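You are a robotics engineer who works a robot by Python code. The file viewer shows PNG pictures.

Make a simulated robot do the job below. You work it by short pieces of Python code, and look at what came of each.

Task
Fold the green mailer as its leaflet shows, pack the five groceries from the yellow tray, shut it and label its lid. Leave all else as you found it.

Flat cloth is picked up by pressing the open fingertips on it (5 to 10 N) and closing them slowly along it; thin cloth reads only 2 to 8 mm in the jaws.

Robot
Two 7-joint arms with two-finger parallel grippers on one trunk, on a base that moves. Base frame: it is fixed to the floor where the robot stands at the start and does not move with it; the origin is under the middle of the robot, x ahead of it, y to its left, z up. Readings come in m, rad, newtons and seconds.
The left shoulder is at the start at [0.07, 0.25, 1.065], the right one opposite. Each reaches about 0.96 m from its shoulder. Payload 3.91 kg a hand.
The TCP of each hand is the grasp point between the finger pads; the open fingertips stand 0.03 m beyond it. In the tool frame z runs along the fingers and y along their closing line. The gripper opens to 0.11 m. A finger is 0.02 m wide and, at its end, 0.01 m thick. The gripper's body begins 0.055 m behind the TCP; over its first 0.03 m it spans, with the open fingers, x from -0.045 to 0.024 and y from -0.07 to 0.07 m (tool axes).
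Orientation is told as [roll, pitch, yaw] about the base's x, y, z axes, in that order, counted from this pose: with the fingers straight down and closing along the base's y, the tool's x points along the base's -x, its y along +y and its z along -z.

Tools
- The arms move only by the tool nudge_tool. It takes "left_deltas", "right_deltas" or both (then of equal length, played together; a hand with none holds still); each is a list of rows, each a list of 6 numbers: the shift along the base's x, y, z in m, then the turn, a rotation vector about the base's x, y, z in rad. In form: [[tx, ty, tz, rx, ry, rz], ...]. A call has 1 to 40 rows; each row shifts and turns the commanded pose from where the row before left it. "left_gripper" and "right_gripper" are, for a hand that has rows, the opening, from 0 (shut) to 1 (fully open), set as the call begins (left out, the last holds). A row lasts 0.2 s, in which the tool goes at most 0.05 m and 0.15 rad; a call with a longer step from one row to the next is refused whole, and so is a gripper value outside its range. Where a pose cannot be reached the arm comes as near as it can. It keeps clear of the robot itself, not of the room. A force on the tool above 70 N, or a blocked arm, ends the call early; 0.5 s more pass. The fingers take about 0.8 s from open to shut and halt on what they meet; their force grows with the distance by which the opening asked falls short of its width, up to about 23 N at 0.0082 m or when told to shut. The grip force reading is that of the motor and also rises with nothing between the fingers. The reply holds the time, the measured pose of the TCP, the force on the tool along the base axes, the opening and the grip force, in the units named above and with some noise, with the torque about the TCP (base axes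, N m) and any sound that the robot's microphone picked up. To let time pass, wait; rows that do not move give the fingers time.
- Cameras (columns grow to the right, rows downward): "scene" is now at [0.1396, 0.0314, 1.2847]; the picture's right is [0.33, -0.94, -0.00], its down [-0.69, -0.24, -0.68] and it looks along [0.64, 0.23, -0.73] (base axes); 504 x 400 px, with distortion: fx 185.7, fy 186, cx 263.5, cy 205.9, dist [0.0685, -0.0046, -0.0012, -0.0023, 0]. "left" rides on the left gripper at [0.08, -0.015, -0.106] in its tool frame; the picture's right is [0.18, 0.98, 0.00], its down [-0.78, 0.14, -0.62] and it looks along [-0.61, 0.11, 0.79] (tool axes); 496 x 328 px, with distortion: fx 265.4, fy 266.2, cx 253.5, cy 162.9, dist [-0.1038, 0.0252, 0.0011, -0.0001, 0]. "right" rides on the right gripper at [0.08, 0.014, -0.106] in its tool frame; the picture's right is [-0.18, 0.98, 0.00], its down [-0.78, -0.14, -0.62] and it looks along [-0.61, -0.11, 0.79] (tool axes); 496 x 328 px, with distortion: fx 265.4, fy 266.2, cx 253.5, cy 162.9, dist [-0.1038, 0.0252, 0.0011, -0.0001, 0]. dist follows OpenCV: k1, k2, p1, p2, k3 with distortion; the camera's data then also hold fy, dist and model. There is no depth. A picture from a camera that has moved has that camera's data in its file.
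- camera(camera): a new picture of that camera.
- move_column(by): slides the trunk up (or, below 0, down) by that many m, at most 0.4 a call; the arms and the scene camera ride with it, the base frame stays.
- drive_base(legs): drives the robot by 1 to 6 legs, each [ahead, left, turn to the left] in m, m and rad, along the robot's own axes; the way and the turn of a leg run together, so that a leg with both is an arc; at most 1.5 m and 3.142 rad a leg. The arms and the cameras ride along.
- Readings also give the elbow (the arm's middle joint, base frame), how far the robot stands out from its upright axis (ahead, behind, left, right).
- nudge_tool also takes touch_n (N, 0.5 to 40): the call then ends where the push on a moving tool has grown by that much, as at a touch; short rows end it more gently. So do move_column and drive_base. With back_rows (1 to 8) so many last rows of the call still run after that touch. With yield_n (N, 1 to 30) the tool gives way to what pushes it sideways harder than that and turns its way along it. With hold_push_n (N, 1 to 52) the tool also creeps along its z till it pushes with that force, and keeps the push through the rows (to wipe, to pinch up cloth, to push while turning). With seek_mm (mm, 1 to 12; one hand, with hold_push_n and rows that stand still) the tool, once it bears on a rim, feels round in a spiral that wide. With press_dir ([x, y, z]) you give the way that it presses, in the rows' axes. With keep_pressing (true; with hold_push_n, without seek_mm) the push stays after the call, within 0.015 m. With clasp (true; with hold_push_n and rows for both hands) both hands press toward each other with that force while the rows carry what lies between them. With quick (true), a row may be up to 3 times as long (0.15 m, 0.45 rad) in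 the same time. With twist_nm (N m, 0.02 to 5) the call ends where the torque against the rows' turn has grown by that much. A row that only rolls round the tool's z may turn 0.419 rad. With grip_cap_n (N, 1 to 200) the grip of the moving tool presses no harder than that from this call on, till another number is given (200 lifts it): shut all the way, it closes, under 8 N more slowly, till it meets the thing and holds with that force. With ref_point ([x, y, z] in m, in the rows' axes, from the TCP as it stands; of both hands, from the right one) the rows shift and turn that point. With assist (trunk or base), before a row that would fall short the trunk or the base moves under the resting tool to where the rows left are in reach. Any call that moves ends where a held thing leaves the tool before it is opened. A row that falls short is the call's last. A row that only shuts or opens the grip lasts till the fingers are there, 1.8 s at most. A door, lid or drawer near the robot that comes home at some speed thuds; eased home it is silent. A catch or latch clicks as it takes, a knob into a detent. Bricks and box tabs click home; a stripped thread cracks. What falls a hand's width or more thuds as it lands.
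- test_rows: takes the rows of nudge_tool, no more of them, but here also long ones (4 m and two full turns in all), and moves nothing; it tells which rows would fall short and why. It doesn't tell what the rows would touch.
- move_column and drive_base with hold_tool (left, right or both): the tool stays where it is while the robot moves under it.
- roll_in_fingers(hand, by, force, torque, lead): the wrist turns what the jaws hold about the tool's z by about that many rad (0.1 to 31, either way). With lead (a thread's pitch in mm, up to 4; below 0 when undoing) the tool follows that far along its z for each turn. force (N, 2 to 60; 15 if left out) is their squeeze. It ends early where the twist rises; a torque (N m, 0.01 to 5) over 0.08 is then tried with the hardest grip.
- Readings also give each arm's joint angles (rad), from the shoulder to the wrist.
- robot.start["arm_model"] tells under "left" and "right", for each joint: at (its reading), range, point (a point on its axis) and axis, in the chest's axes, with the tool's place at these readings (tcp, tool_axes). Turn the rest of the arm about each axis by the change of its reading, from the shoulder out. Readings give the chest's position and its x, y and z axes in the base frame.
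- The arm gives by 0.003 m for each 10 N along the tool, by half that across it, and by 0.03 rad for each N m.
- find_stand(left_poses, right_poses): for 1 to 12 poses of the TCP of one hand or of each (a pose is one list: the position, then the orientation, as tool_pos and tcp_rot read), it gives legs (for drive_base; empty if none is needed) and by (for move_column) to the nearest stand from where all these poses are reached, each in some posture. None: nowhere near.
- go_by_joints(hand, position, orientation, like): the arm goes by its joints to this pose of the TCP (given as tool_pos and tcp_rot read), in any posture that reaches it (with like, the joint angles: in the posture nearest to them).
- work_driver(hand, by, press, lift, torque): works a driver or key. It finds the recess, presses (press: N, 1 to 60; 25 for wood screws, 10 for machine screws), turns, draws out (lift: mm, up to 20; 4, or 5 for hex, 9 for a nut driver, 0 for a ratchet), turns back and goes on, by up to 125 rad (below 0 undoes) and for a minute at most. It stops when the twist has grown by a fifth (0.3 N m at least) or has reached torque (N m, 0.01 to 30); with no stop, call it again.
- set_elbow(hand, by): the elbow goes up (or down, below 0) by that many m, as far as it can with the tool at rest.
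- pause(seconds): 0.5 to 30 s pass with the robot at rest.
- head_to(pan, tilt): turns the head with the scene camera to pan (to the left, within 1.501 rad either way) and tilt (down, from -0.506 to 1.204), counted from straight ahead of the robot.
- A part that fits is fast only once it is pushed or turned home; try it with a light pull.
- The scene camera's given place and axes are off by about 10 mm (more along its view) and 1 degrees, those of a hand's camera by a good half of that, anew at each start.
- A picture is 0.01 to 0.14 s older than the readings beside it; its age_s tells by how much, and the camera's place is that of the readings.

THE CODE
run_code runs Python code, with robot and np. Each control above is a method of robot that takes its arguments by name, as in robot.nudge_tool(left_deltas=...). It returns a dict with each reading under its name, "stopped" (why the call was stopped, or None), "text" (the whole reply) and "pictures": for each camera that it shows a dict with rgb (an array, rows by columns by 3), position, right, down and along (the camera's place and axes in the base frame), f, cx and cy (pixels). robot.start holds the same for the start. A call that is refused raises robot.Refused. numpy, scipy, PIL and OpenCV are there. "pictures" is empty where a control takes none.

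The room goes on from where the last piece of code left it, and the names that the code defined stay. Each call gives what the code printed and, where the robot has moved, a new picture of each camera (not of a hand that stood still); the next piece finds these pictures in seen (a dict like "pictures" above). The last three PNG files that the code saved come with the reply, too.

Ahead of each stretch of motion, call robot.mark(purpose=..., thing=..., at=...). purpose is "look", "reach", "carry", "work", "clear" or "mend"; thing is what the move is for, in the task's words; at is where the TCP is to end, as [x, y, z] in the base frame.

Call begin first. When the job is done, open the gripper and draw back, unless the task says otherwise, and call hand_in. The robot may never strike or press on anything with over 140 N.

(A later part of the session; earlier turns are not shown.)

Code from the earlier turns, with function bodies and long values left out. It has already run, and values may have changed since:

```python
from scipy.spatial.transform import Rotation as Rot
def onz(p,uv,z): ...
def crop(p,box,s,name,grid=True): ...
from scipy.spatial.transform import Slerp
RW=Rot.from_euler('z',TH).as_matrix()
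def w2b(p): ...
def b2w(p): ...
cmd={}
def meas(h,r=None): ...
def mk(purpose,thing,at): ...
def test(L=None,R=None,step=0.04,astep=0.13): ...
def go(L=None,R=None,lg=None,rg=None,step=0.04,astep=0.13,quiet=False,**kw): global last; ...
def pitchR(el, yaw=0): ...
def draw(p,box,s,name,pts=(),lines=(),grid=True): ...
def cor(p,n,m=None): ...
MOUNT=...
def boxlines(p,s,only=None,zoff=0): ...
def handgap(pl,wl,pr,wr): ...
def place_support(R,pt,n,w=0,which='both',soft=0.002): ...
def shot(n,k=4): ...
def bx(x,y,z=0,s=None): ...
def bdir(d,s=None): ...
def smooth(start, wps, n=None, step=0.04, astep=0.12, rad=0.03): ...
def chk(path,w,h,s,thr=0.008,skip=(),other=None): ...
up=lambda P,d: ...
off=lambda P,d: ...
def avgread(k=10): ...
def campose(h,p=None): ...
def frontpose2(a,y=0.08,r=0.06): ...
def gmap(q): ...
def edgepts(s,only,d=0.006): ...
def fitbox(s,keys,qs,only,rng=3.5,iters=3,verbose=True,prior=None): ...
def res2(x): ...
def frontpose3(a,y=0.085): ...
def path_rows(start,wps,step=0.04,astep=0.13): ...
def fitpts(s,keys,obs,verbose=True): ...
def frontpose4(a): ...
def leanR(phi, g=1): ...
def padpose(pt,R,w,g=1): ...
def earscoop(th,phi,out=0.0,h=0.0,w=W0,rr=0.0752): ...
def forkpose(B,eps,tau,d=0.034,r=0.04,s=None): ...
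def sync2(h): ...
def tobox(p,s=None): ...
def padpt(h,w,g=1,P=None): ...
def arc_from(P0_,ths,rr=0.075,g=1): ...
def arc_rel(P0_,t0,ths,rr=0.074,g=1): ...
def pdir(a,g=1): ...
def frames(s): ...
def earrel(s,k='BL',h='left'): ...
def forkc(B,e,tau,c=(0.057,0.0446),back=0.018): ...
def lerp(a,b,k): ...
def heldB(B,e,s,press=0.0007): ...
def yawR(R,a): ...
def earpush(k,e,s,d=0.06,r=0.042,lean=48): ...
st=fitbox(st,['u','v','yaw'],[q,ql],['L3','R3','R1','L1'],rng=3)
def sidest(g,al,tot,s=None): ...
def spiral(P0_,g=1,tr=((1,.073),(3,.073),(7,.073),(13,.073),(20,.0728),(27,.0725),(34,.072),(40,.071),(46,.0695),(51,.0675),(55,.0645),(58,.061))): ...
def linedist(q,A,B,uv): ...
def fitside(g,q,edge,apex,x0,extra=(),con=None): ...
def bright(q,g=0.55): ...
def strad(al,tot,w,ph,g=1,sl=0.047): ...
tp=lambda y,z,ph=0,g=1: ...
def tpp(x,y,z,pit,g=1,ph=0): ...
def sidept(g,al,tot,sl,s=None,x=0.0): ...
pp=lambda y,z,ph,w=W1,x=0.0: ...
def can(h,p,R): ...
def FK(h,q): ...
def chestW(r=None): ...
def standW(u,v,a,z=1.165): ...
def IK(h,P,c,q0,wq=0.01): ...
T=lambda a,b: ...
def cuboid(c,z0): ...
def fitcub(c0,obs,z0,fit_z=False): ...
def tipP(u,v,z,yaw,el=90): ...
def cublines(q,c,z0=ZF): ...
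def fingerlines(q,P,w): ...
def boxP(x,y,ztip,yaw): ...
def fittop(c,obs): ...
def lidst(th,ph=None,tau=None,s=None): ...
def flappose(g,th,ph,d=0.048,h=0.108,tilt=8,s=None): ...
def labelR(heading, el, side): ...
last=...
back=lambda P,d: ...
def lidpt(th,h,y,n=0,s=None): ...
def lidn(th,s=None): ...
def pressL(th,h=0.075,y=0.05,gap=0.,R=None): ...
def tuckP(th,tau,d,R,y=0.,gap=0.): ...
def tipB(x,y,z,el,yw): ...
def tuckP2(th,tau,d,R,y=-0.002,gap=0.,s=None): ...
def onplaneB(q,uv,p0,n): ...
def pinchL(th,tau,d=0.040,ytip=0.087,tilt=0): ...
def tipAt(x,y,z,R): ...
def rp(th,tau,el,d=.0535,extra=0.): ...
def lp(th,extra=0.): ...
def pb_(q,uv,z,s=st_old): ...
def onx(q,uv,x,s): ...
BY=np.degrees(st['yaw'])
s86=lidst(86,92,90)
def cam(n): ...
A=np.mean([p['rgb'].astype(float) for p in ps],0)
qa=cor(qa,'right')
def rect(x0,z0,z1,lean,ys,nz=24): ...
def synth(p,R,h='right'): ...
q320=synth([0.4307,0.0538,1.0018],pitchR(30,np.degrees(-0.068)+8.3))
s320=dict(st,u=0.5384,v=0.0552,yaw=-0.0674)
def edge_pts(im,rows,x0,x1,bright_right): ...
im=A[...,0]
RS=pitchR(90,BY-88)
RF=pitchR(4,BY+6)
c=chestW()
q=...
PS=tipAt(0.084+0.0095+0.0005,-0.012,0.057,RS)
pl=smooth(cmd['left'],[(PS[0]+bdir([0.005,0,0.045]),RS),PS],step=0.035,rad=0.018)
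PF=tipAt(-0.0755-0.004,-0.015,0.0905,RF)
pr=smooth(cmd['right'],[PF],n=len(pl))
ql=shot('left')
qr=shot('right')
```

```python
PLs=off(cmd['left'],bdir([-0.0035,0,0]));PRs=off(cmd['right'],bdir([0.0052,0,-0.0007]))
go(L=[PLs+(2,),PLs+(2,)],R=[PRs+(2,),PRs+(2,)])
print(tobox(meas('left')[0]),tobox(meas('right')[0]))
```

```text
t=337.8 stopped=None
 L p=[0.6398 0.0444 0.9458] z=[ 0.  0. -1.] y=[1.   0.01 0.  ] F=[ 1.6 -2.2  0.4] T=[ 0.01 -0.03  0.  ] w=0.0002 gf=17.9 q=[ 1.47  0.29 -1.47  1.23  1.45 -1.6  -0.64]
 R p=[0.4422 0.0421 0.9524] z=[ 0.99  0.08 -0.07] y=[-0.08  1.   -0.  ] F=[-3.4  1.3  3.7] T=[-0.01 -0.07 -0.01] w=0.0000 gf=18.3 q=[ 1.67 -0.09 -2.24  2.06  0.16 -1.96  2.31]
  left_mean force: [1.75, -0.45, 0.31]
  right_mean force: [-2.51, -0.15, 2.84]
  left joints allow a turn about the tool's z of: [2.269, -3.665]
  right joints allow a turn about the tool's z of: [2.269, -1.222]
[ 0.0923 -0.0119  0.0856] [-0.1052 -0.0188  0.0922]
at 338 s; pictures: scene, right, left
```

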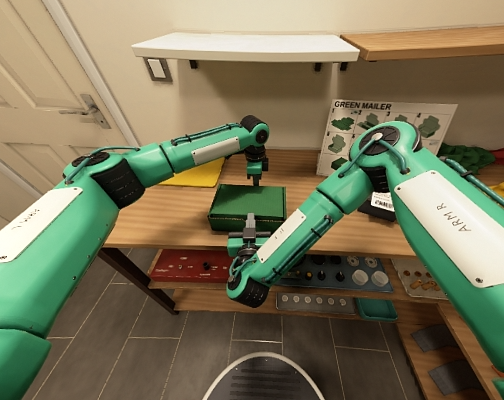

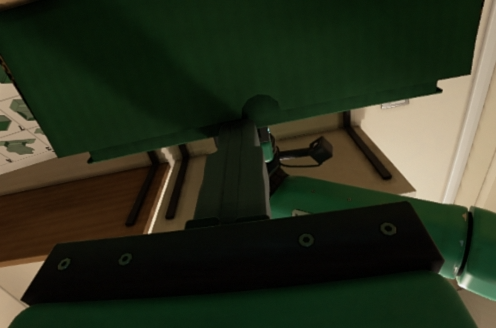

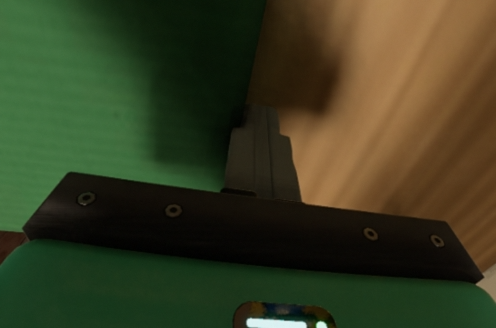

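```python
P=cmd['right'];c0=lidpt(86,.158,0)
pr=[(P[0]+lidpt(th,.158,0)-c0+bdir([0.0012,0,0.001]),P[1],1) for th in(85,83.5,82,80.5,79)]
go(R=pr+[pr[-1][:2]+(3,)])
qs=shot('scene');ql=shot('left');qr=shot('right',12);s=lidst(79,92,101)
crop(bright(qs),(190,170,310,250),8,'a.png')
draw(bright(qr),(0,0,496,328),2,'c.png',lines=boxlines(qr,s,only=['lid','F','T']))
```

```text
t=339.4 stopped=None
 L p=[0.6395 0.045  0.945 ] z=[ 0.  0. -1.] y=[1.   0.01 0.  ] F=[ 4.4 -0.5  0.2] T=[-0.03 -0.11 -0.03] w=0.0002 gf=18.0 q=[ 1.47  0.29 -1.47  1.23  1.45 -1.61 -0.64]
 R p=[0.4476 0.0427 0.9721] z=[ 0.99  0.08 -0.08] y=[-0.08  1.    0.  ] F=[-5.  -0.1 -0.9] T=[-0.03  0.06 -0.02] w=0.0000 gf=18.4 q=[ 1.72 -0.07 -2.2   2.09  0.19 -1.95  2.3 ]
  left_mean force: [4.86, 1.22, -0.22]
  right_mean force: [-5.37, -1.2, -0.3]
  right joints allow a turn about the tool's z of: [2.269, -1.222]
at 339 s; pictures: scene, right, a.png, c.png
```

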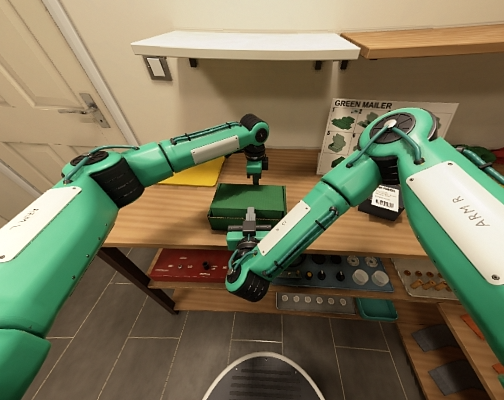

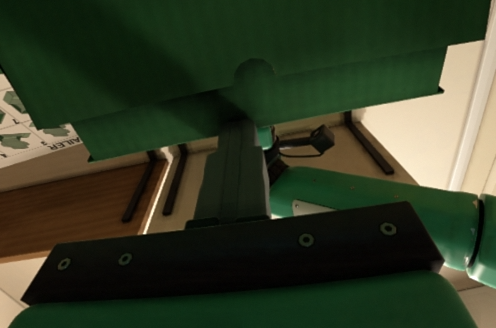

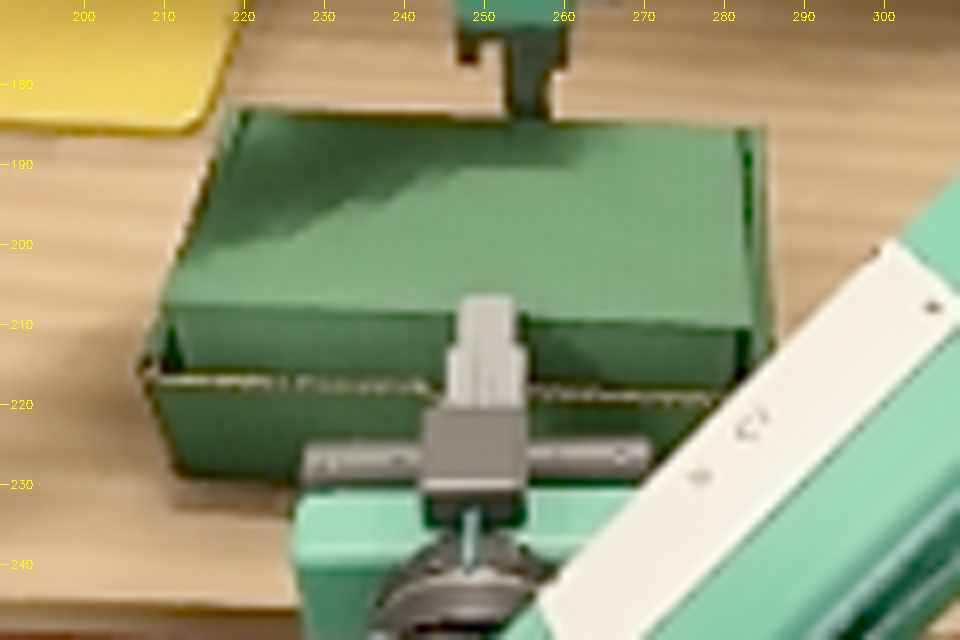

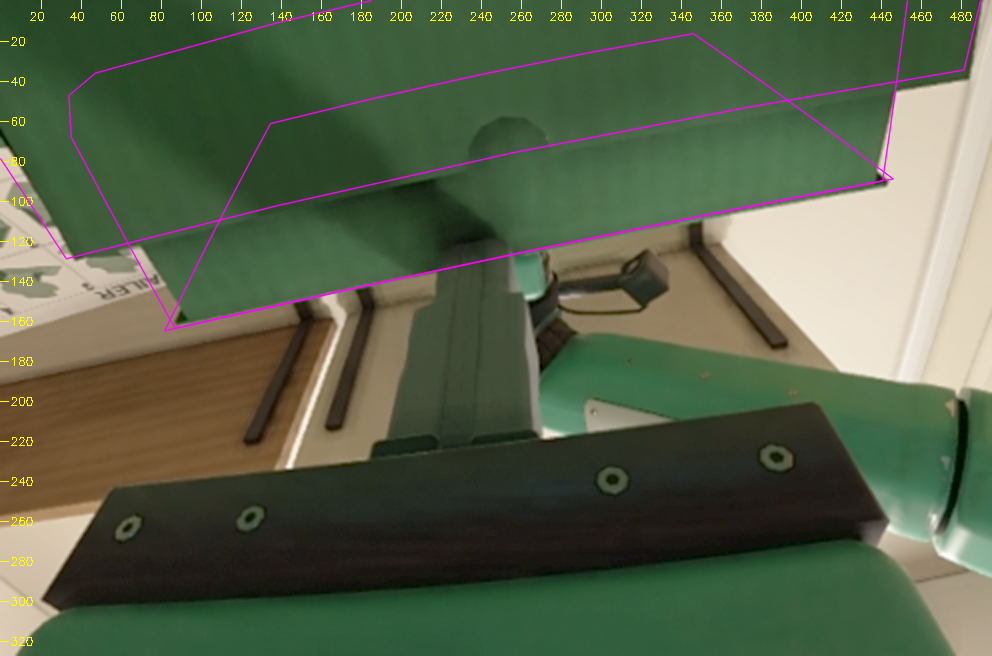

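```python
def avgf(n,k=24):
    ps=[cam(n) for _ in range(k)];q=dict(ps[0]);A=np.mean([p['rgb'].astype(float) for p in ps],0)
    for key in ['position','right','down','along']: q[key]=np.mean([p[key] for p in ps],0)
    q['rgb']=A.round().astype(np.uint8);return cor(q,n),A
qa,A=avgf('right')
crop(bright(qa,0.45),(415,20,496,100),10,'a.png');crop(bright(qa,0.45),(25,105,110,175),10,'b.png')
```

```text
at 339 s; pictures: a.png, b.png
```

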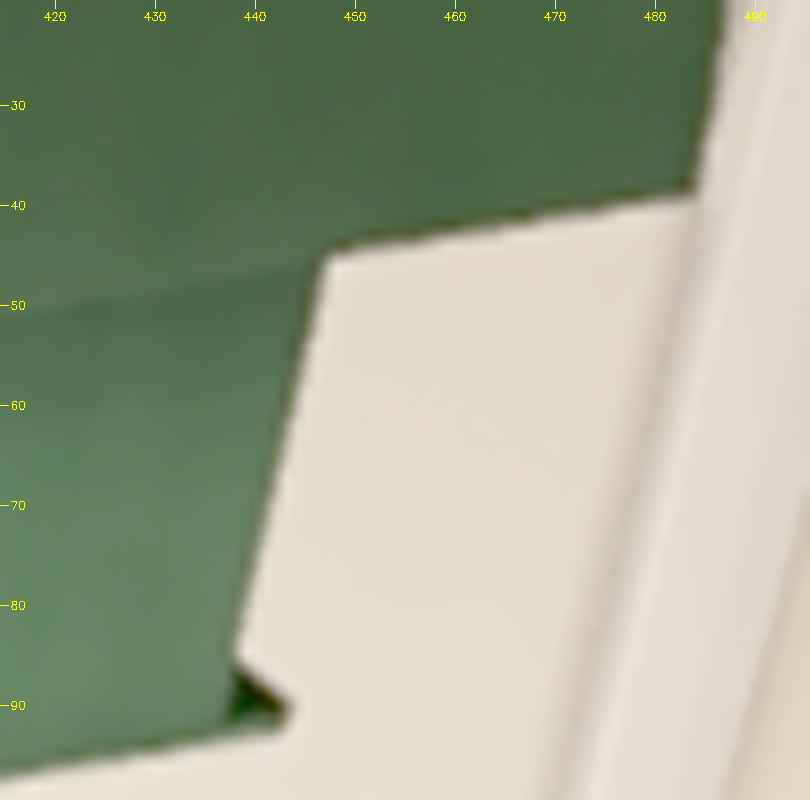

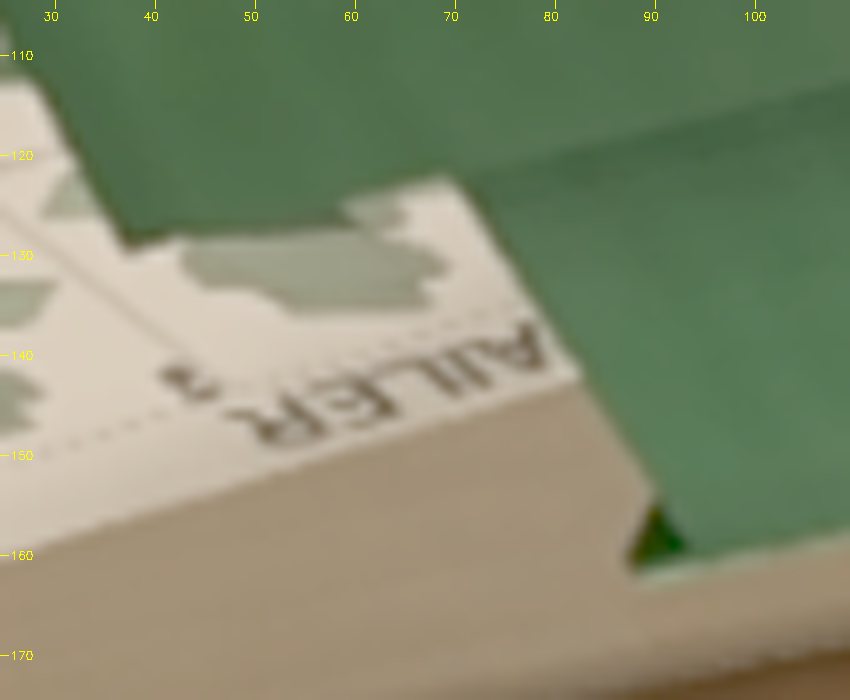

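```python
obs=[(qa,'F',[.0765,.1215,0],(37.3,130)),(qa,'F',[.0765,-.1215,0],(484,39)),(qa,'lid',[.158,.112,0],(443.7,91.5)),(qa,'lid',[.158,-.112,0],(87.3,162.3)),
 (qs,'L1',[.0752,-.081,0],(218.5,183)),(qs,'R1',[.0752,.081,0],(285,185.2)),(qs,'L1',[.0752,.081,0],(207,215.8))]
sf=fitpts(lidst(79,92,100),['u','v','yaw','lid','F'],obs)
im=A[...,0];D=-.0725-tobox(b2w(qa['position']),sf)[0]
sl=[]
for nm,rows,f in(('L',range(48,83),lambda y:447-(y-45)*.23),('R',range(125,152),lambda y:69.5+(y-122)*.66)):
    pts=[]
    for y in rows:
        x0=int(f(y))-4;pts+=edge_pts(im,[y],x0,x0+9,0)
    X=np.array([onx(qa,uv,-.0725,sf) for uv in pts]);k=np.polyfit(X[:,2],np.abs(X[:,1]),1)[0];sl.append(k);print(nm,X[[0,-1]],k)
print('lean inward',np.degrees(np.arctan((np.mean(sl)-0.025)*D/0.107)),D,tobox(b2w(qa['position']),sf))
```

```text
{'u': 0.5513, 'v': 0.0599, 'yaw': -0.0018, 'lid': 80.4021, 'F': 88.4029} [-1.2 -1.5  0.1 -1.7  0.2  0.   0.2 -0.  -0.1 -0.  -0.1  0.2 -0.2  0.1]
L [[-0.0725  0.1086  0.0816]
 [-0.0725  0.1072  0.1009]] -0.07744456671966071
R [[-0.0725 -0.1084  0.0821]
 [-0.0725 -0.1071  0.1003]] -0.07047929441066901
lean inward -7.458184928681195 0.14154313236514804 [-0.214  -0.0038  0.0397]
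at 339 s; pictures: none, as the robot has not moved
```

```python
st.update(u=sf['u'],v=sf['v'],yaw=sf['yaw']);BY=np.degrees(st['yaw']);s78=lidst(78.5,92,94)
P=cmd['right'];PRb=(P[0]+bdir([-0.025,-0.012,0.008]),pitchR(8,BY+8))
RLp=pitchR(90,BY-80)
PE=pressL(78.5,h=0.135,y=0.0,gap=0.004,R=RLp)
P0=cmd['left'];pl=smooth(P0,[off(P0,bdir([0.004,0,0.04])),up(PE,0.012),PE],step=0.035,rad=0.02)
pr=[(P[0]+bdir([-0.005,0,0]),P[1],1),PRb+(3,)]
chk(pl,0,'left',s78,thr=0.008,other=(PRb,0))
t=test(L=[P0+(1,)]+pl,R=pr)
if 'every row' in t['text']:
    mk('reach','lid of the green mailer',PE[0])
    go(L=[P0+(1,)]+pl,R=pr,quiet=True)
    sync2('left');P=cmd['left'];PT=(bx(-0.045,0,0.066+0.03),P[1])
    mk('work','lid of the green mailer',bx(-0.045,0,0.107))
    go(L=[PT+(9,)],touch_n=10)
    print(tobox(meas('left')[0])-[0,0,.03])
    qs=shot('scene');ql=shot('left');qr=shot('right',8);s=lidst(90,92,90)
    crop(bright(qs),(190,170,310,250),8,'a.png')
    crop(bright(ql),(0,0,496,328),2,'b.png')
    draw(bright(qr),(0,0,496,328),2,'c.png',lines=boxlines(qr,s,only=['lid','F']))
```

```text
left 5 [0.507 0.059 1.   ] ['lid/tip- 4.2'] (0.044, 'fin-', 'tip+')
7 rows: every row is in reach
t=343.2 stopped=stopped in row 7 (left hand): the force on the tool changed by as much as was asked; the commanded pose now lies on the row's line, as far along as the tool got
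 L p=[0.5056 0.0593 0.9771] z=[-0. -0. -1.] y=[ 0.99  0.17 -0.  ] F=[ 0.  -1.3  0.8] T=[-0.04  0.    0.  ] w=0.0002 gf=17.9 q=[ 1.48  0.5  -1.44  1.76  1.51 -1.66 -0.15]
 R p=[0.4219 0.0303 0.9801] z=[ 0.98  0.13 -0.15] y=[-0.13  0.99  0.  ] F=[-0.7  0.2  0.5] T=[-0.02  0.02  0.  ] w=0.0000 gf=18.3 q=[ 1.74 -0.03 -2.18  2.19  0.21 -1.93  2.29]
  left joints allow a turn about the tool's z of: [2.793, -3.142]
  stopped in row 7 (left hand): the force on the tool changed by as much as was asked; the commanded pose now lies on the row's line, as far along as the tool got
[-0.0458 -0.0007  0.0869]
at 343 s; pictures: scene, right, left, a.png, b.png, c.png
```

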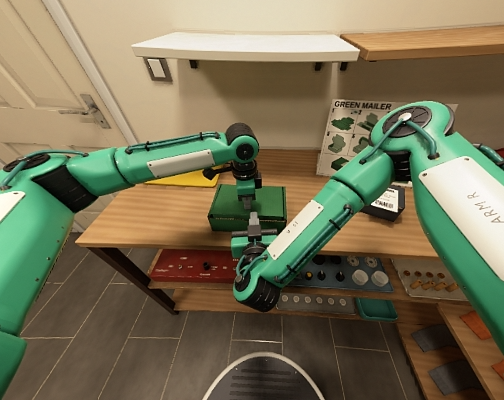

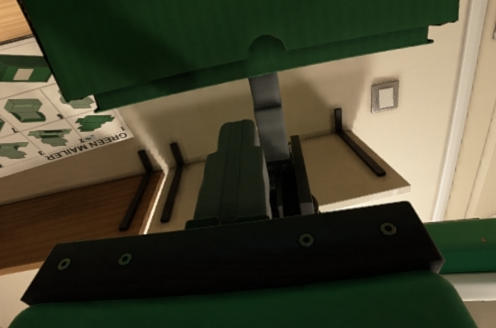

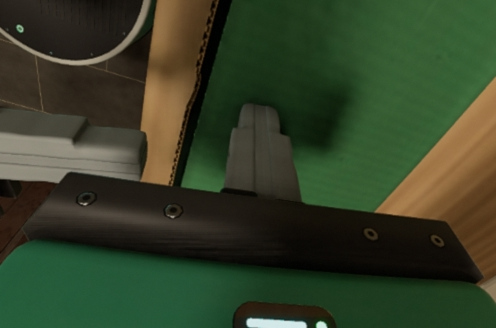

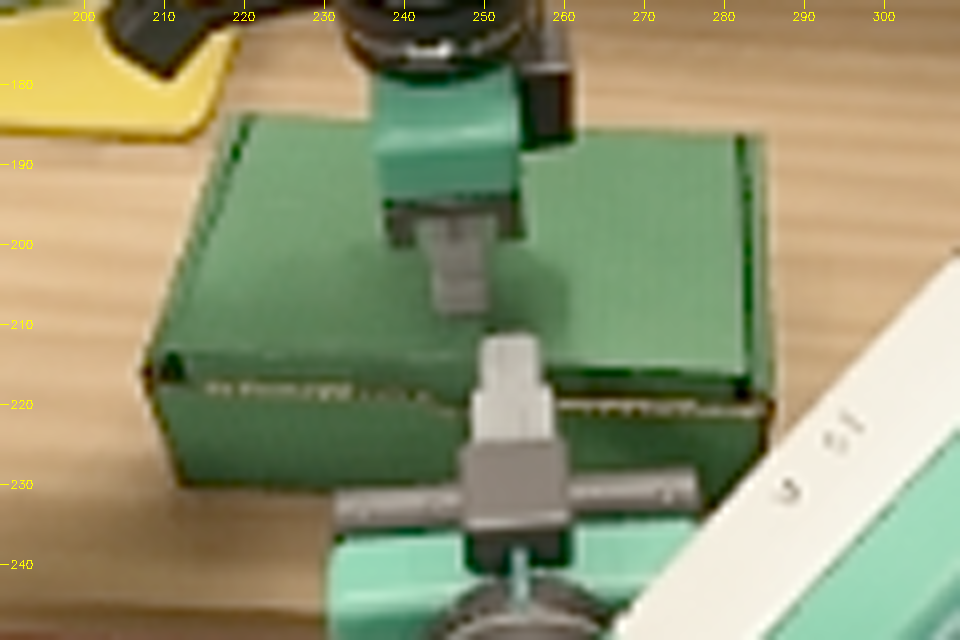

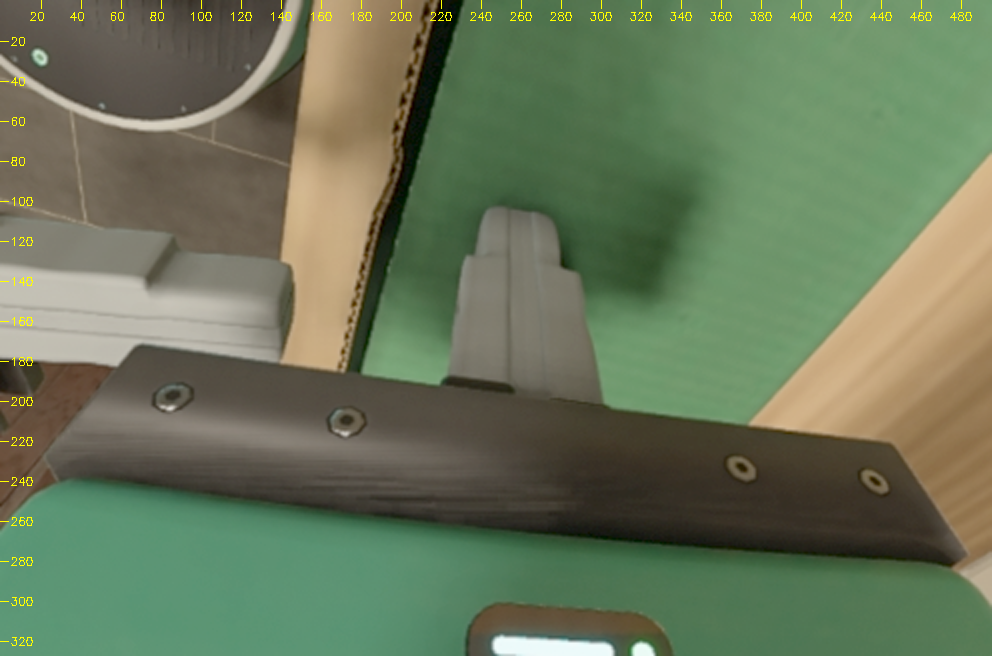

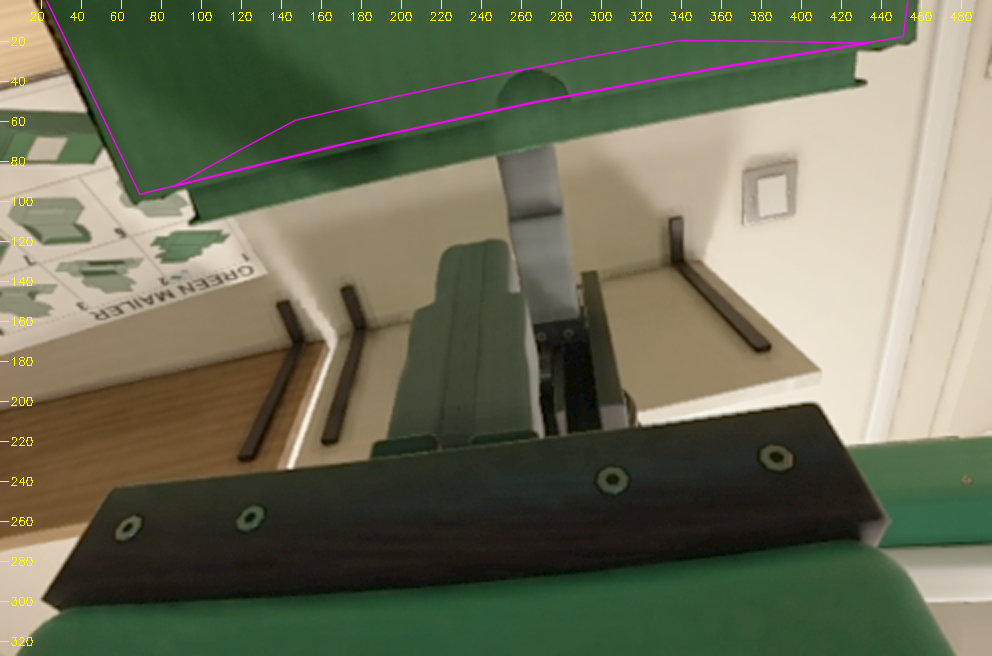

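```python
qa,A=avgf('right')
crop(bright(qa,0.45),(405,0,470,55),14,'a.png');crop(bright(qa,0.45),(55,75,120,125),14,'b.png')
qb,B_=avgf('left',32)
crop((np.clip(B_/25,0,1)**0.7*255).astype(np.uint8),(150,0,260,190),5,'c.png')
```

```text
at 343 s; pictures: a.png, b.png, c.png
```

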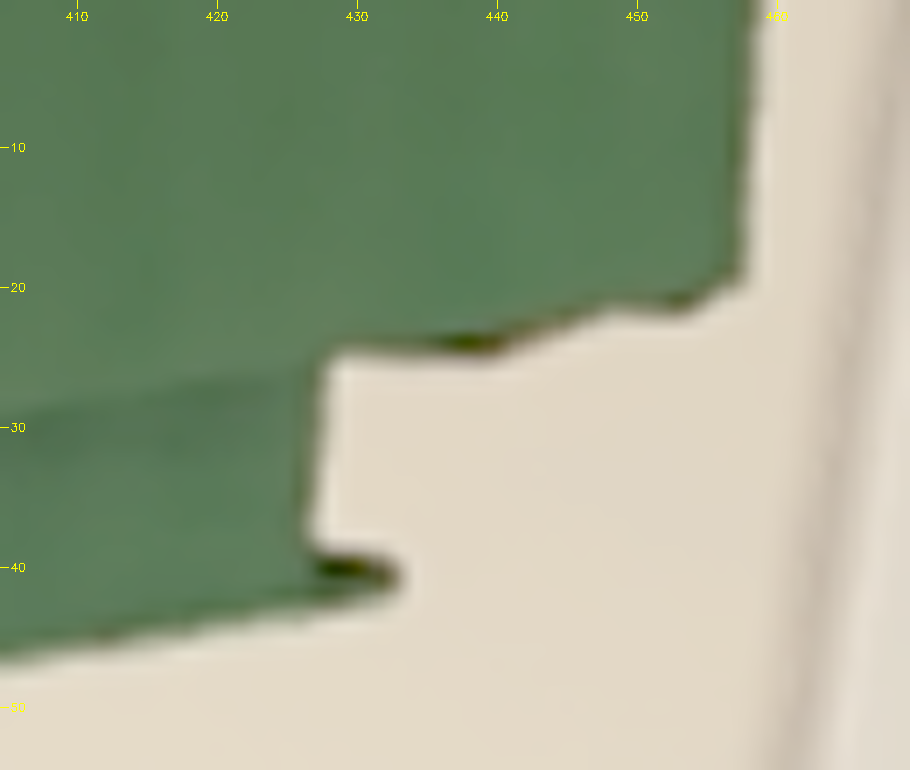

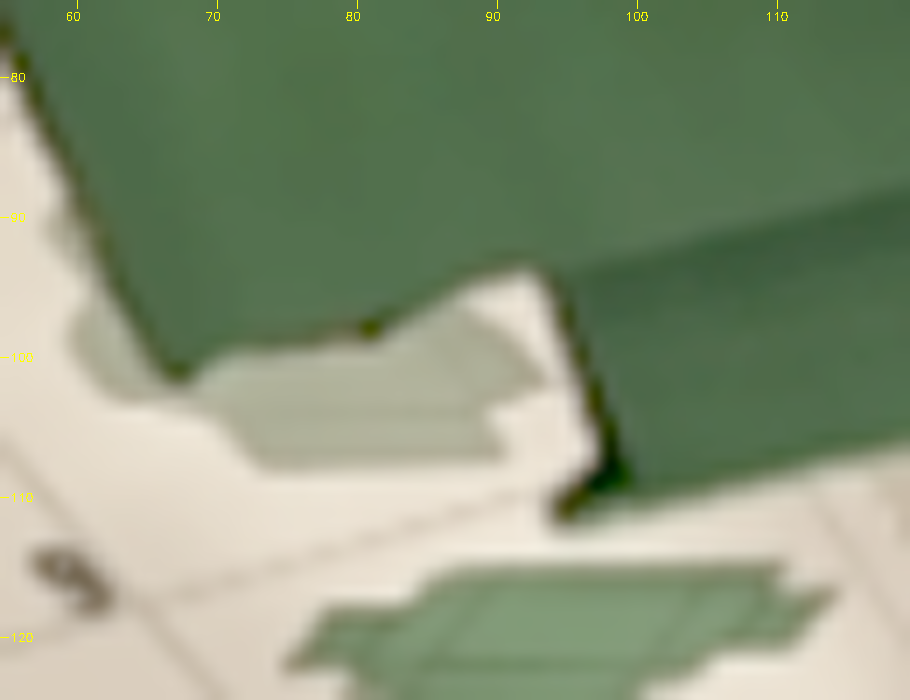

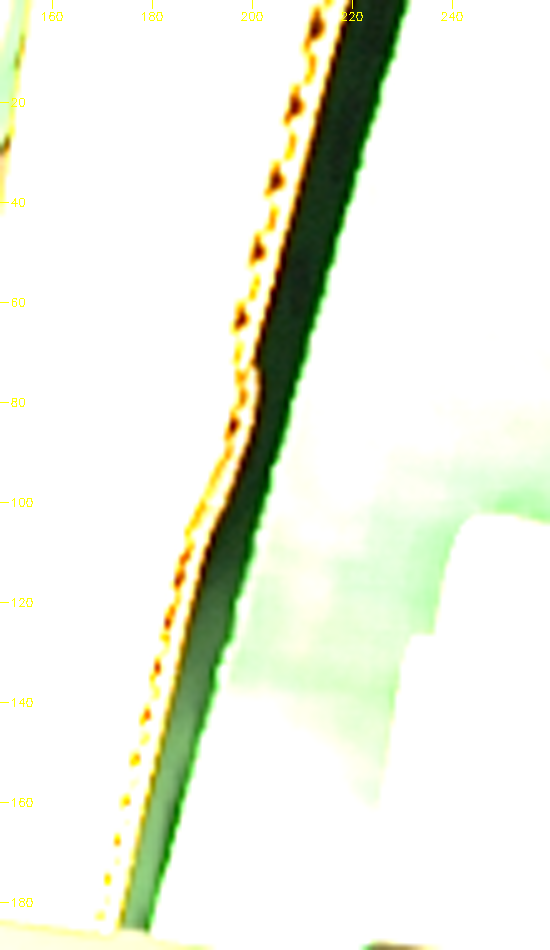

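```python
obs=[(qa,'F',[.0765,.1215,0],(67,102)),(qa,'F',[.0765,-.1215,0],(457.6,20.3)),(qa,'lid',[.158,.112,0],(433,41.3)),(qa,'lid',[.158,-.112,0],(94,111.7)),
 (qs,'L1',[.0752,-.081,0],(218.7,183.7)),(qs,'R1',[.0752,.081,0],(285,186.2)),(qs,'L1',[.0752,.081,0],(207.2,216.3)),(qs,'R1',[.0752,-.081,0],(286.5,220.7))]
sf=fitpts(lidst(86,92,90),['u','v','yaw','lid','F'],obs)
im=A[...,0];D=-.0755-tobox(b2w(qa['position']),sf)[0]
sl=[]
for nm,rows,f in(('L',range(27,37),lambda y:427.5-(y-27)*.1),('R',range(96,106),lambda y:94+(y-96)*.33)):
    pts=[]
    for y in rows:
        x0=int(f(y))-3;pts+=edge_pts(im,[y],x0,x0+8,0)
    X=np.array([onx(qa,uv,-.0755,sf) for uv in pts]);k=np.polyfit(X[:,2],np.abs(X[:,1]),1)[0];sl.append(k);print(nm,X[:,1],X[[0,-1],2],k)
print('lean inward',np.degrees(np.arctan((np.mean(sl)-0.025)*D/0.107)),D,tobox(b2w(qa['position']),sf))
print(onx(qa,(266,72.5),-.075,sf),onx(qa,(300,47),-.081,sf))
```

```text
{'u': 0.5499, 'v': 0.0602, 'yaw': -0.0068, 'lid': 87.5456, 'F': 88.2421} [-1.  -1.  -0.4 -0.5  0.3 -0.3  0.5  0.2 -0.2  0.  -0.2  0.2 -0.5  0.4 -0.8 -0.5]
L [0.1067 0.1066 0.1067 0.1067 0.1067 0.1066 0.1066 0.1066 0.1066 0.1066] [0.0789 0.0843] -0.018181818181816554
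R [-0.108  -0.1081 -0.1083 -0.1083 -0.1083 -0.1084 -0.1083 -0.1085 -0.1087 -0.1088] [0.0786 0.0843] 0.12024158125915063
lean inward 2.3157143912396547 0.16623042483708528 [-0.2417 -0.0235  0.0554]
[-0.075  -0.0016  0.0884] [-0.081   0.0197  0.0766]
at 343 s; pictures: none, as the robot has not moved
```

```python
st.update(u=sf['u'],v=sf['v'],yaw=sf['yaw']);BY=np.degrees(st['yaw']);s86=lidst(85.7,92,90)
for uv in[(490,86),(440,142),(385,203)]: print('back edge',tobox(b2w(onz(qb,[uv],st['z']+0.0775)[0])).round(4))
for uv in[(230,2),(207,80),(181,180)]: print('lid front',tobox(b2w(onz(qb,[uv],st['z']+0.0865)[0])).round(4))
sync2('left');sync2('right')
RS=pitchR(90,BY-179.9);XB=0.0825
PS=tipAt(XB+0.010+0.001,0.0,0.058,RS);P0=cmd['left'];Rm=Slerp([0,1],Rot.from_matrix([P0[1],RS]))
pl=smooth(P0,[(P0[0]+bdir([0.01,0,0.015]),Rm(0.08).as_matrix()),(PS[0]+bdir([0.006,0,0.042]),Rm(0.95).as_matrix()),PS],step=0.035,astep=0.145,rad=0.018)
RF=pitchR(4,BY+6);PF=tipAt(-0.0755-0.0035,-0.003,0.0905,RF);pr=smooth(cmd['right'],[PF],n=len(pl))
chk(pl,0.06,'left',s86,thr=0.006,other=(PF,0))
PIV=bx(0.0813,0,-0.001)
def tiltP(P,a):
    Q=Rot.from_rotvec(bdir([0,1,0])*np.radians(a)).as_matrix();return (PIV+Q@(P[0]-PIV),Q@P[1])
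def tiltpt(p,a): return tiltP((np.array(p),np.eye(3)),a)[0]
RW_=pitchR(10,BY+5);PW=(place_support(RW_,bx(-0.0818,0,0.058),bdir([1,0,0])),RW_)
HE=bx(XB,0,0.076)
al=np.linspace(0,44,9)[1:]
t=test(L=pl+[PS+(4,)]+[(PS[0]+tiltpt(HE,a)-HE,RS,1) for a in al],R=pr+[PW+(4,)]+[tiltP(PW,a)+(1,) for a in al])
print(tobox(tiltP(PW,44)[0]),tobox(PS[0]+tiltpt(HE,44)-HE),handgap((PS[0]+tiltpt(HE,44)-HE,RS),0.06,tiltP(PW,44),0),len(pl))
c=chestW();q=np.array(last['right_joint angles'])
for P in [PF,PW,tiltP(PW,20),tiltP(PW,44)]:
    q,e,m,el=IK('right',P,c,q);print(tobox(P[0]).round(3),q.round(2),round(e,3),round(m,2))
```

```text
back edge [0.0807 0.0666 0.0775]
back edge [0.0809 0.0232 0.0775]
back edge [ 0.0821 -0.0396  0.0775]
lid front [-0.0759  0.0506  0.0865]
lid front [-0.0761  0.011   0.0865]
lid front [-0.0753 -0.0644  0.0865]
left 0 [0.516 0.059 0.991] [] (0.004, 'tip-', 'tip-')
left 1 [0.527 0.059 0.993] [] (0.015, 'tip-', 'tip-')
left 2 [0.538 0.059 0.993] [] (0.026, 'tip-', 'tip+')
left 13 [0.643 0.06  0.948] ['B/tip- -0.5', 'lid/tip- -0.5'] (0.133, 'bump', 'tip-')
26 rows: every row is in reach
[-0.0192 -0.0009  0.1757] [ 0.1467 -0.      0.0656] (0.095, 'bump', 'tip+') 14
[-0.109 -0.006  0.093] [ 1.67 -0.11 -2.24  2.03  0.16 -1.94  2.31] 0.0 0.07
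[-0.114 -0.001  0.056] [ 1.6  -0.11 -2.23  1.99  0.2  -1.89  2.31] 0.0 0.12
[-0.082 -0.001  0.12 ] [ 1.72  0.07 -1.95  2.03  0.56 -1.6   2.09] 0.0 0.41
[-0.019 -0.001  0.176] [ 1.72  0.19 -1.68  1.78  1.07 -1.41  1.64] 0.0 0.59
at 343 s; pictures: scene
```

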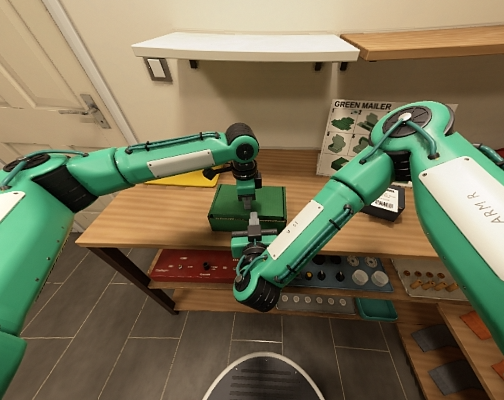

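```python
XB=0.082;HE=bx(XB,0,0.076);PS=tipAt(XB+0.010+0.002,0.0,0.058,RS)
pl=smooth(P0,[(P0[0]+bdir([0.01,0,0.015]),Rm(0.08).as_matrix()),(PS[0]+bdir([0.006,0,0.042]),Rm(0.95).as_matrix()),PS],step=0.035,astep=0.145,rad=0.018)
pr=smooth(cmd['right'],[PF],n=6)
mk('mend','green mailer',PF[0])
go(L=pl,R=[cmd['right']+(4,)]+pr)
sync2('left');sync2('right');print(tobox(cmd['left'][0]),tobox(cmd['right'][0]),tobox(PF[0]))
qs=shot('scene');ql=shot('left');qr=shot('right')
draw(bright(ql),(0,0,496,328),2,'b.png',lines=boxlines(ql,s86,only=['lid','B']))
draw(bright(qr),(0,0,496,328),2,'c.png',lines=boxlines(qr,s86,only=['lid','F']))
```

```text
t=346.5 stopped=None
 L p=[0.6441 0.061  0.947 ] z=[ 0.   -0.01 -1.  ] y=[-0.   -1.    0.01] F=[-0.  -0.7  0.1] T=[-0.02 -0.01 -0.01] w=0.0002 gf=17.6 q=[ 1.47  0.32 -1.48  1.23  1.46 -1.59 -2.25]
 R p=[0.441  0.0541 0.9521] z=[ 0.99  0.1  -0.07] y=[-0.1   0.99  0.  ] F=[0.1 0.5 0.2] T=[-0.03 -0.04 -0.02] w=0.0000 gf=18.0 q=[ 1.66 -0.1  -2.24  2.04  0.14 -1.95  2.3 ]
  left joints allow a turn about the tool's z of: [0.698, -5.236]
  right joints allow a turn about the tool's z of: [2.269, -1.222]
[0.0944 0.0014 0.0862] [-0.1094 -0.006   0.0924] [-0.1088 -0.0061  0.0926]
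at 347 s; pictures: scene, right, left, b.png, c.png
```

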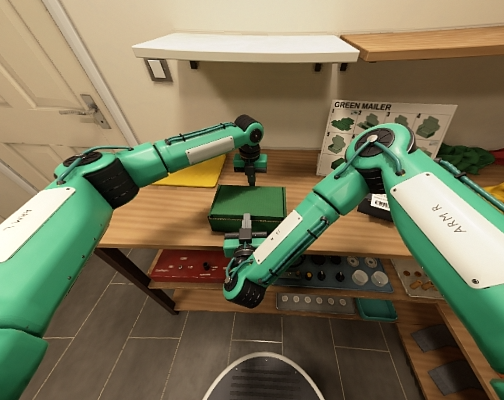

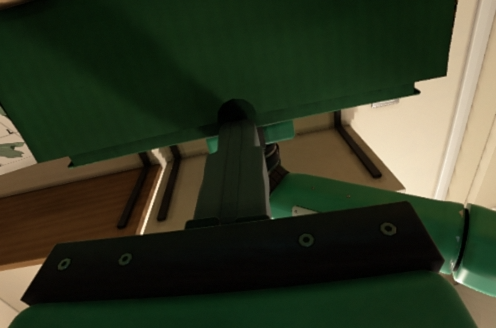

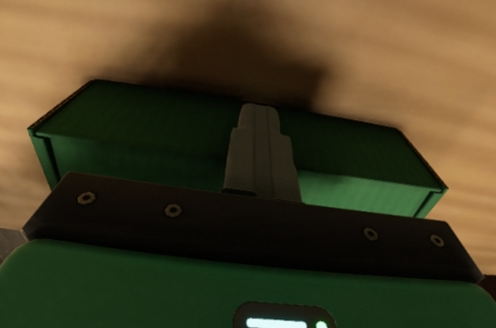

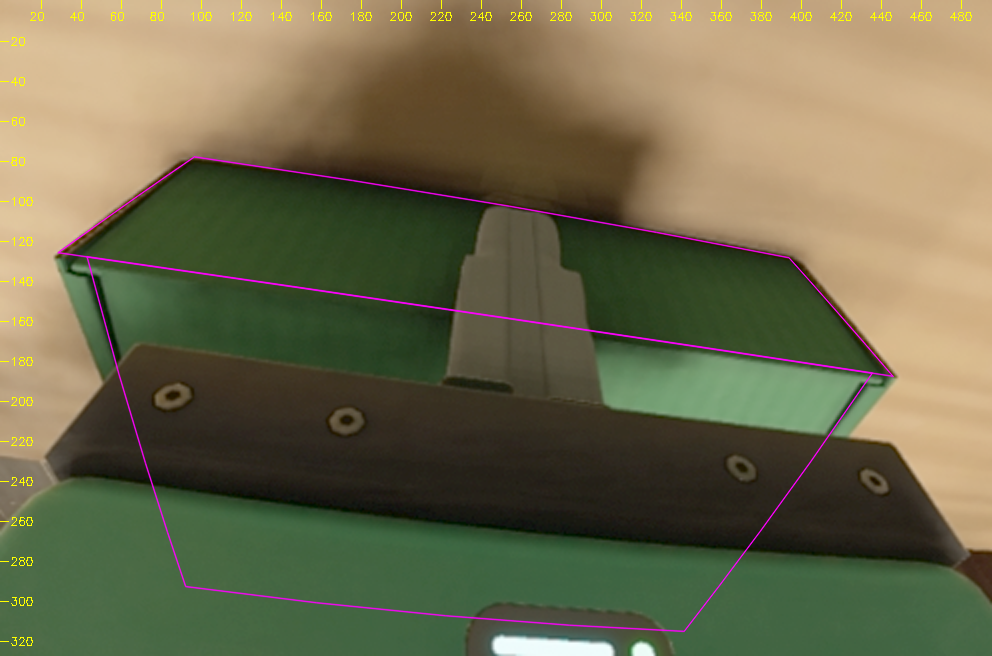

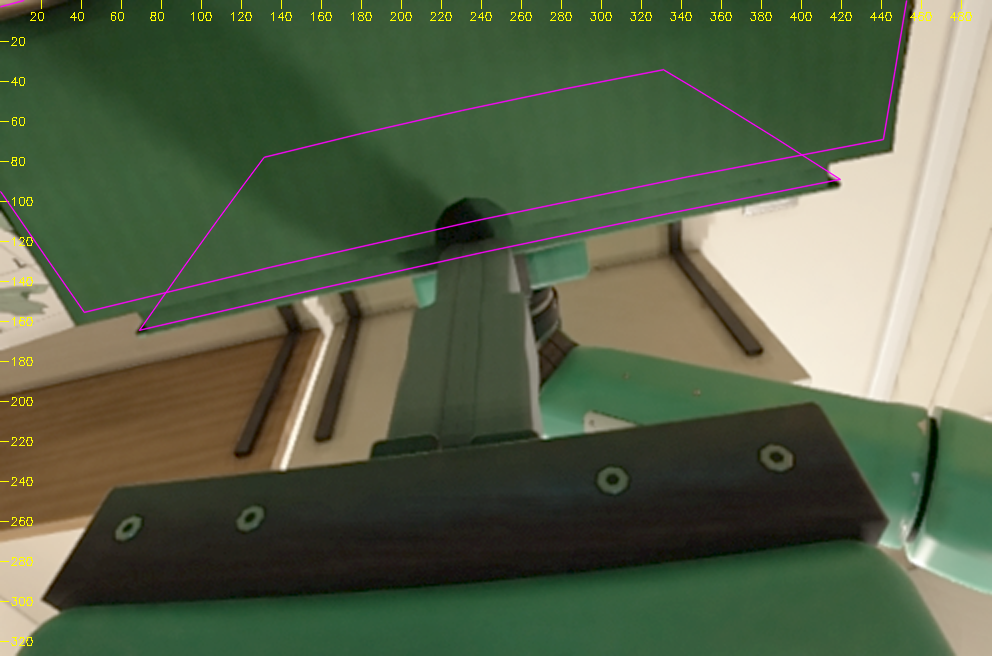

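```python
PLs=off(cmd['left'],bdir([-0.0026,0,0]));P=cmd['right']
R1=off(P,bdir([0.0062,0,0]));R2=off(P,bdir([0.0072,0,0.0075]));R3=off(P,bdir([-0.008,0,0.006]))
PW=(place_support(RW_,bx(-0.0825,0,0.058),bdir([1,0,0])),RW_);R4=off(PW,bdir([-0.004,0,0.004]));R5=off(PW,bdir([-0.001,0,0]))
go(L=[PLs+(1,)],R=[R1+(2,),R2+(2,),R2+(1,),R3+(1,),R4+(2,),R5+(1,)])
print(tobox(meas('left')[0]),tobox(meas('right')[0]),tobox(PW[0]))
qs=shot('scene');ql=shot('left');qr=shot('right')
crop(bright(qs),(190,170,310,250),8,'a.png')
draw(bright(qr),(0,0,496,328),2,'c.png',lines=boxlines(qr,s86,only=['lid','F']))
```

```text
t=348.7 stopped=None
 L p=[0.6424 0.0595 0.9462] z=[ 0.   -0.01 -1.  ] y=[-0.   -1.    0.01] F=[ 2.1  0.9 -1.2] T=[ 0.   -0.03  0.01] w=0.0002 gf=18.5 q=[ 1.48  0.32 -1.51  1.24  1.48 -1.57 -2.24]
 R p=[0.435  0.0604 0.9162] z=[ 0.98  0.08 -0.17] y=[-0.08  1.    0.  ] F=[-2.  -0.7  1.3] T=[ 0.02 -0.08 -0.02] w=0.0000 gf=18.7 q=[ 1.59 -0.12 -2.23  2.    0.18 -1.92  2.31]
  left joints allow a turn about the tool's z of: [0.698, -5.236]
  right joints allow a turn about the tool's z of: [2.094, -1.222]
[ 0.0926 -0.0001  0.086 ] [-0.1148 -0.0005  0.056 ] [-0.1144 -0.0009  0.0563]
at 349 s; pictures: scene, right, a.png, c.png
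```

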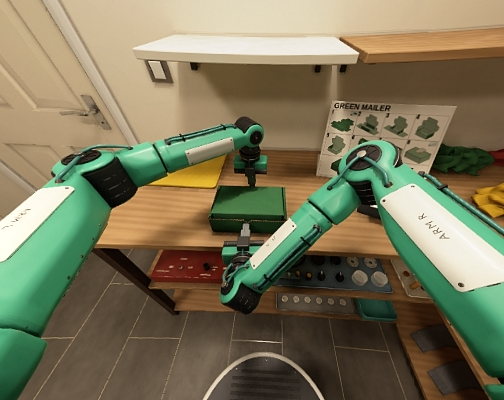

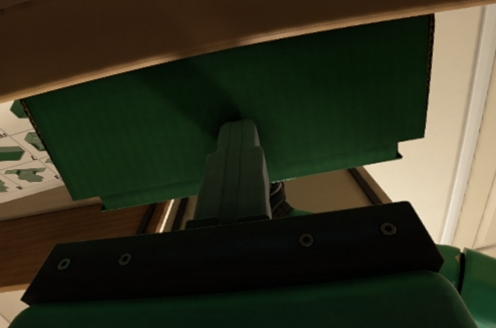

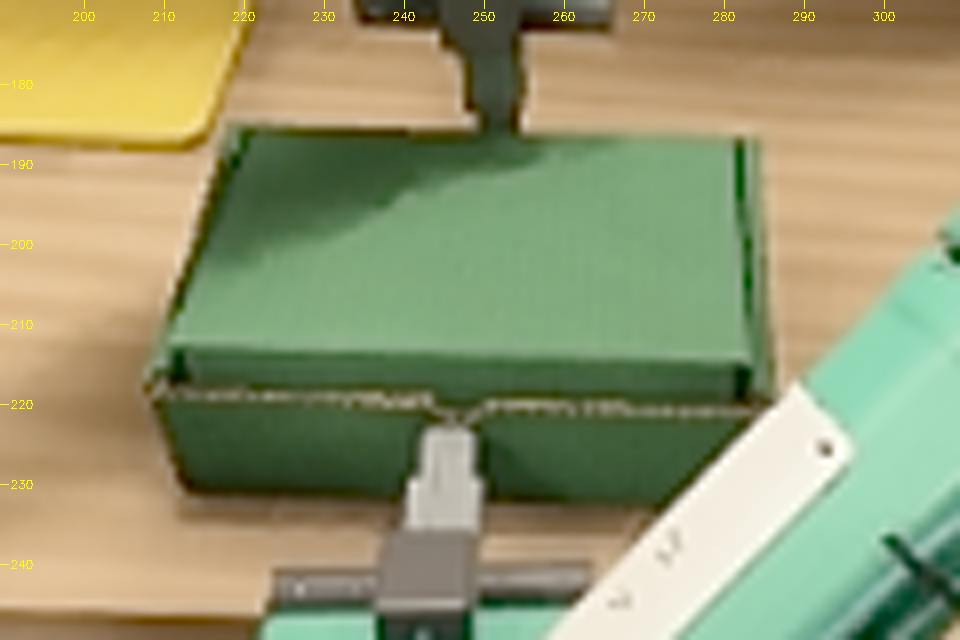

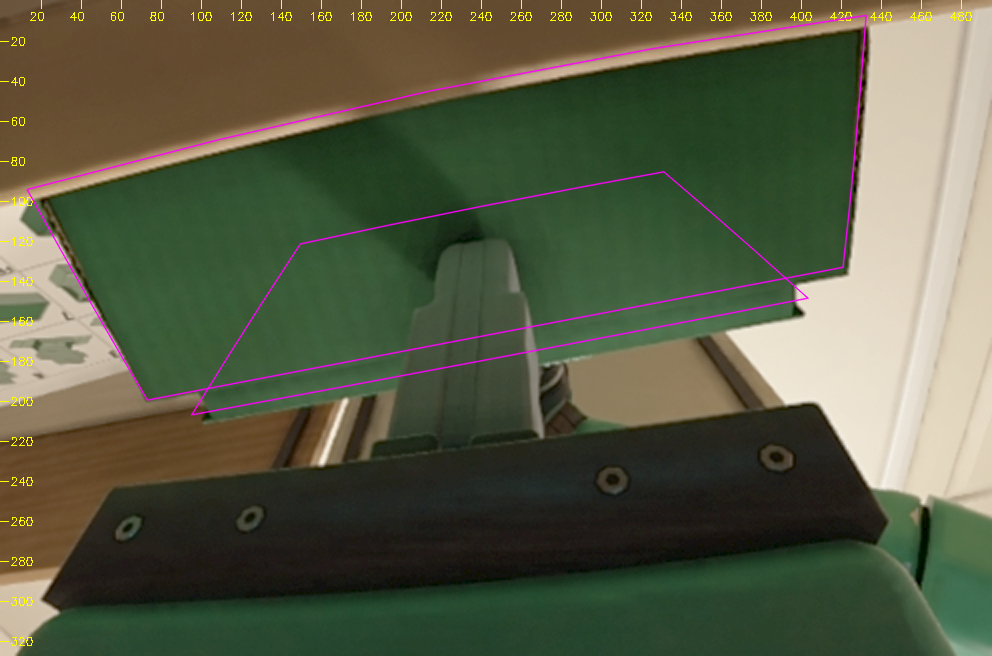

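```python
sf=fitbox(lidst(83,92,92),['u','v','yaw'],[qs,ql],['base','F','B','L1','R1','L2','R2'])
sf1=fitbox(lidst(83,92,92),['u','v','yaw'],[qs],['base','F','B','L1','R1','L2','R2'])
sf2=fitbox(lidst(83,92,92),['u','v','yaw'],[ql],['base','B','L1','R1','L2','R2'])
obs=[(qr,'F',[.0765,.1215,0],(75,200.5)),(qr,'F',[.0765,-.1215,0],(423,137)),(qr,'lid',[.158,.112,0],(401,156.5)),(qr,'lid',[.158,-.112,0],(101,210))]
sf3=fitpts(lidst(83,92,90),['u','v','yaw','lid'],obs)
draw(bright(ql),(0,0,496,328),2,'b.png',lines=boxlines(ql,sf,only=['lid','B']))
draw(bright(qs),(190,170,310,250),8,'a.png',lines=boxlines(qs,sf,only=['lid','F','L2','R2']))
```

```text
{'u': 0.552, 'v': 0.059, 'yaw': 0.0105} n [230, 147] mad 0.62 bias -0.7
{'u': 0.5546, 'v': 0.0591, 'yaw': -0.0065} n [229] mad 0.3 bias -0.54
{'u': 0.5523, 'v': 0.0592, 'yaw': 0.0112} n [149] mad 0.7 bias -1.18
{'u': 0.5509, 'v': 0.0611, 'yaw': 0.0122, 'lid': 85.6482} [-0.8 -1.8 -0.5 -1.4  1.5  0.3 -0.8  0.5]
at 349 s; pictures: b.png, a.png
```

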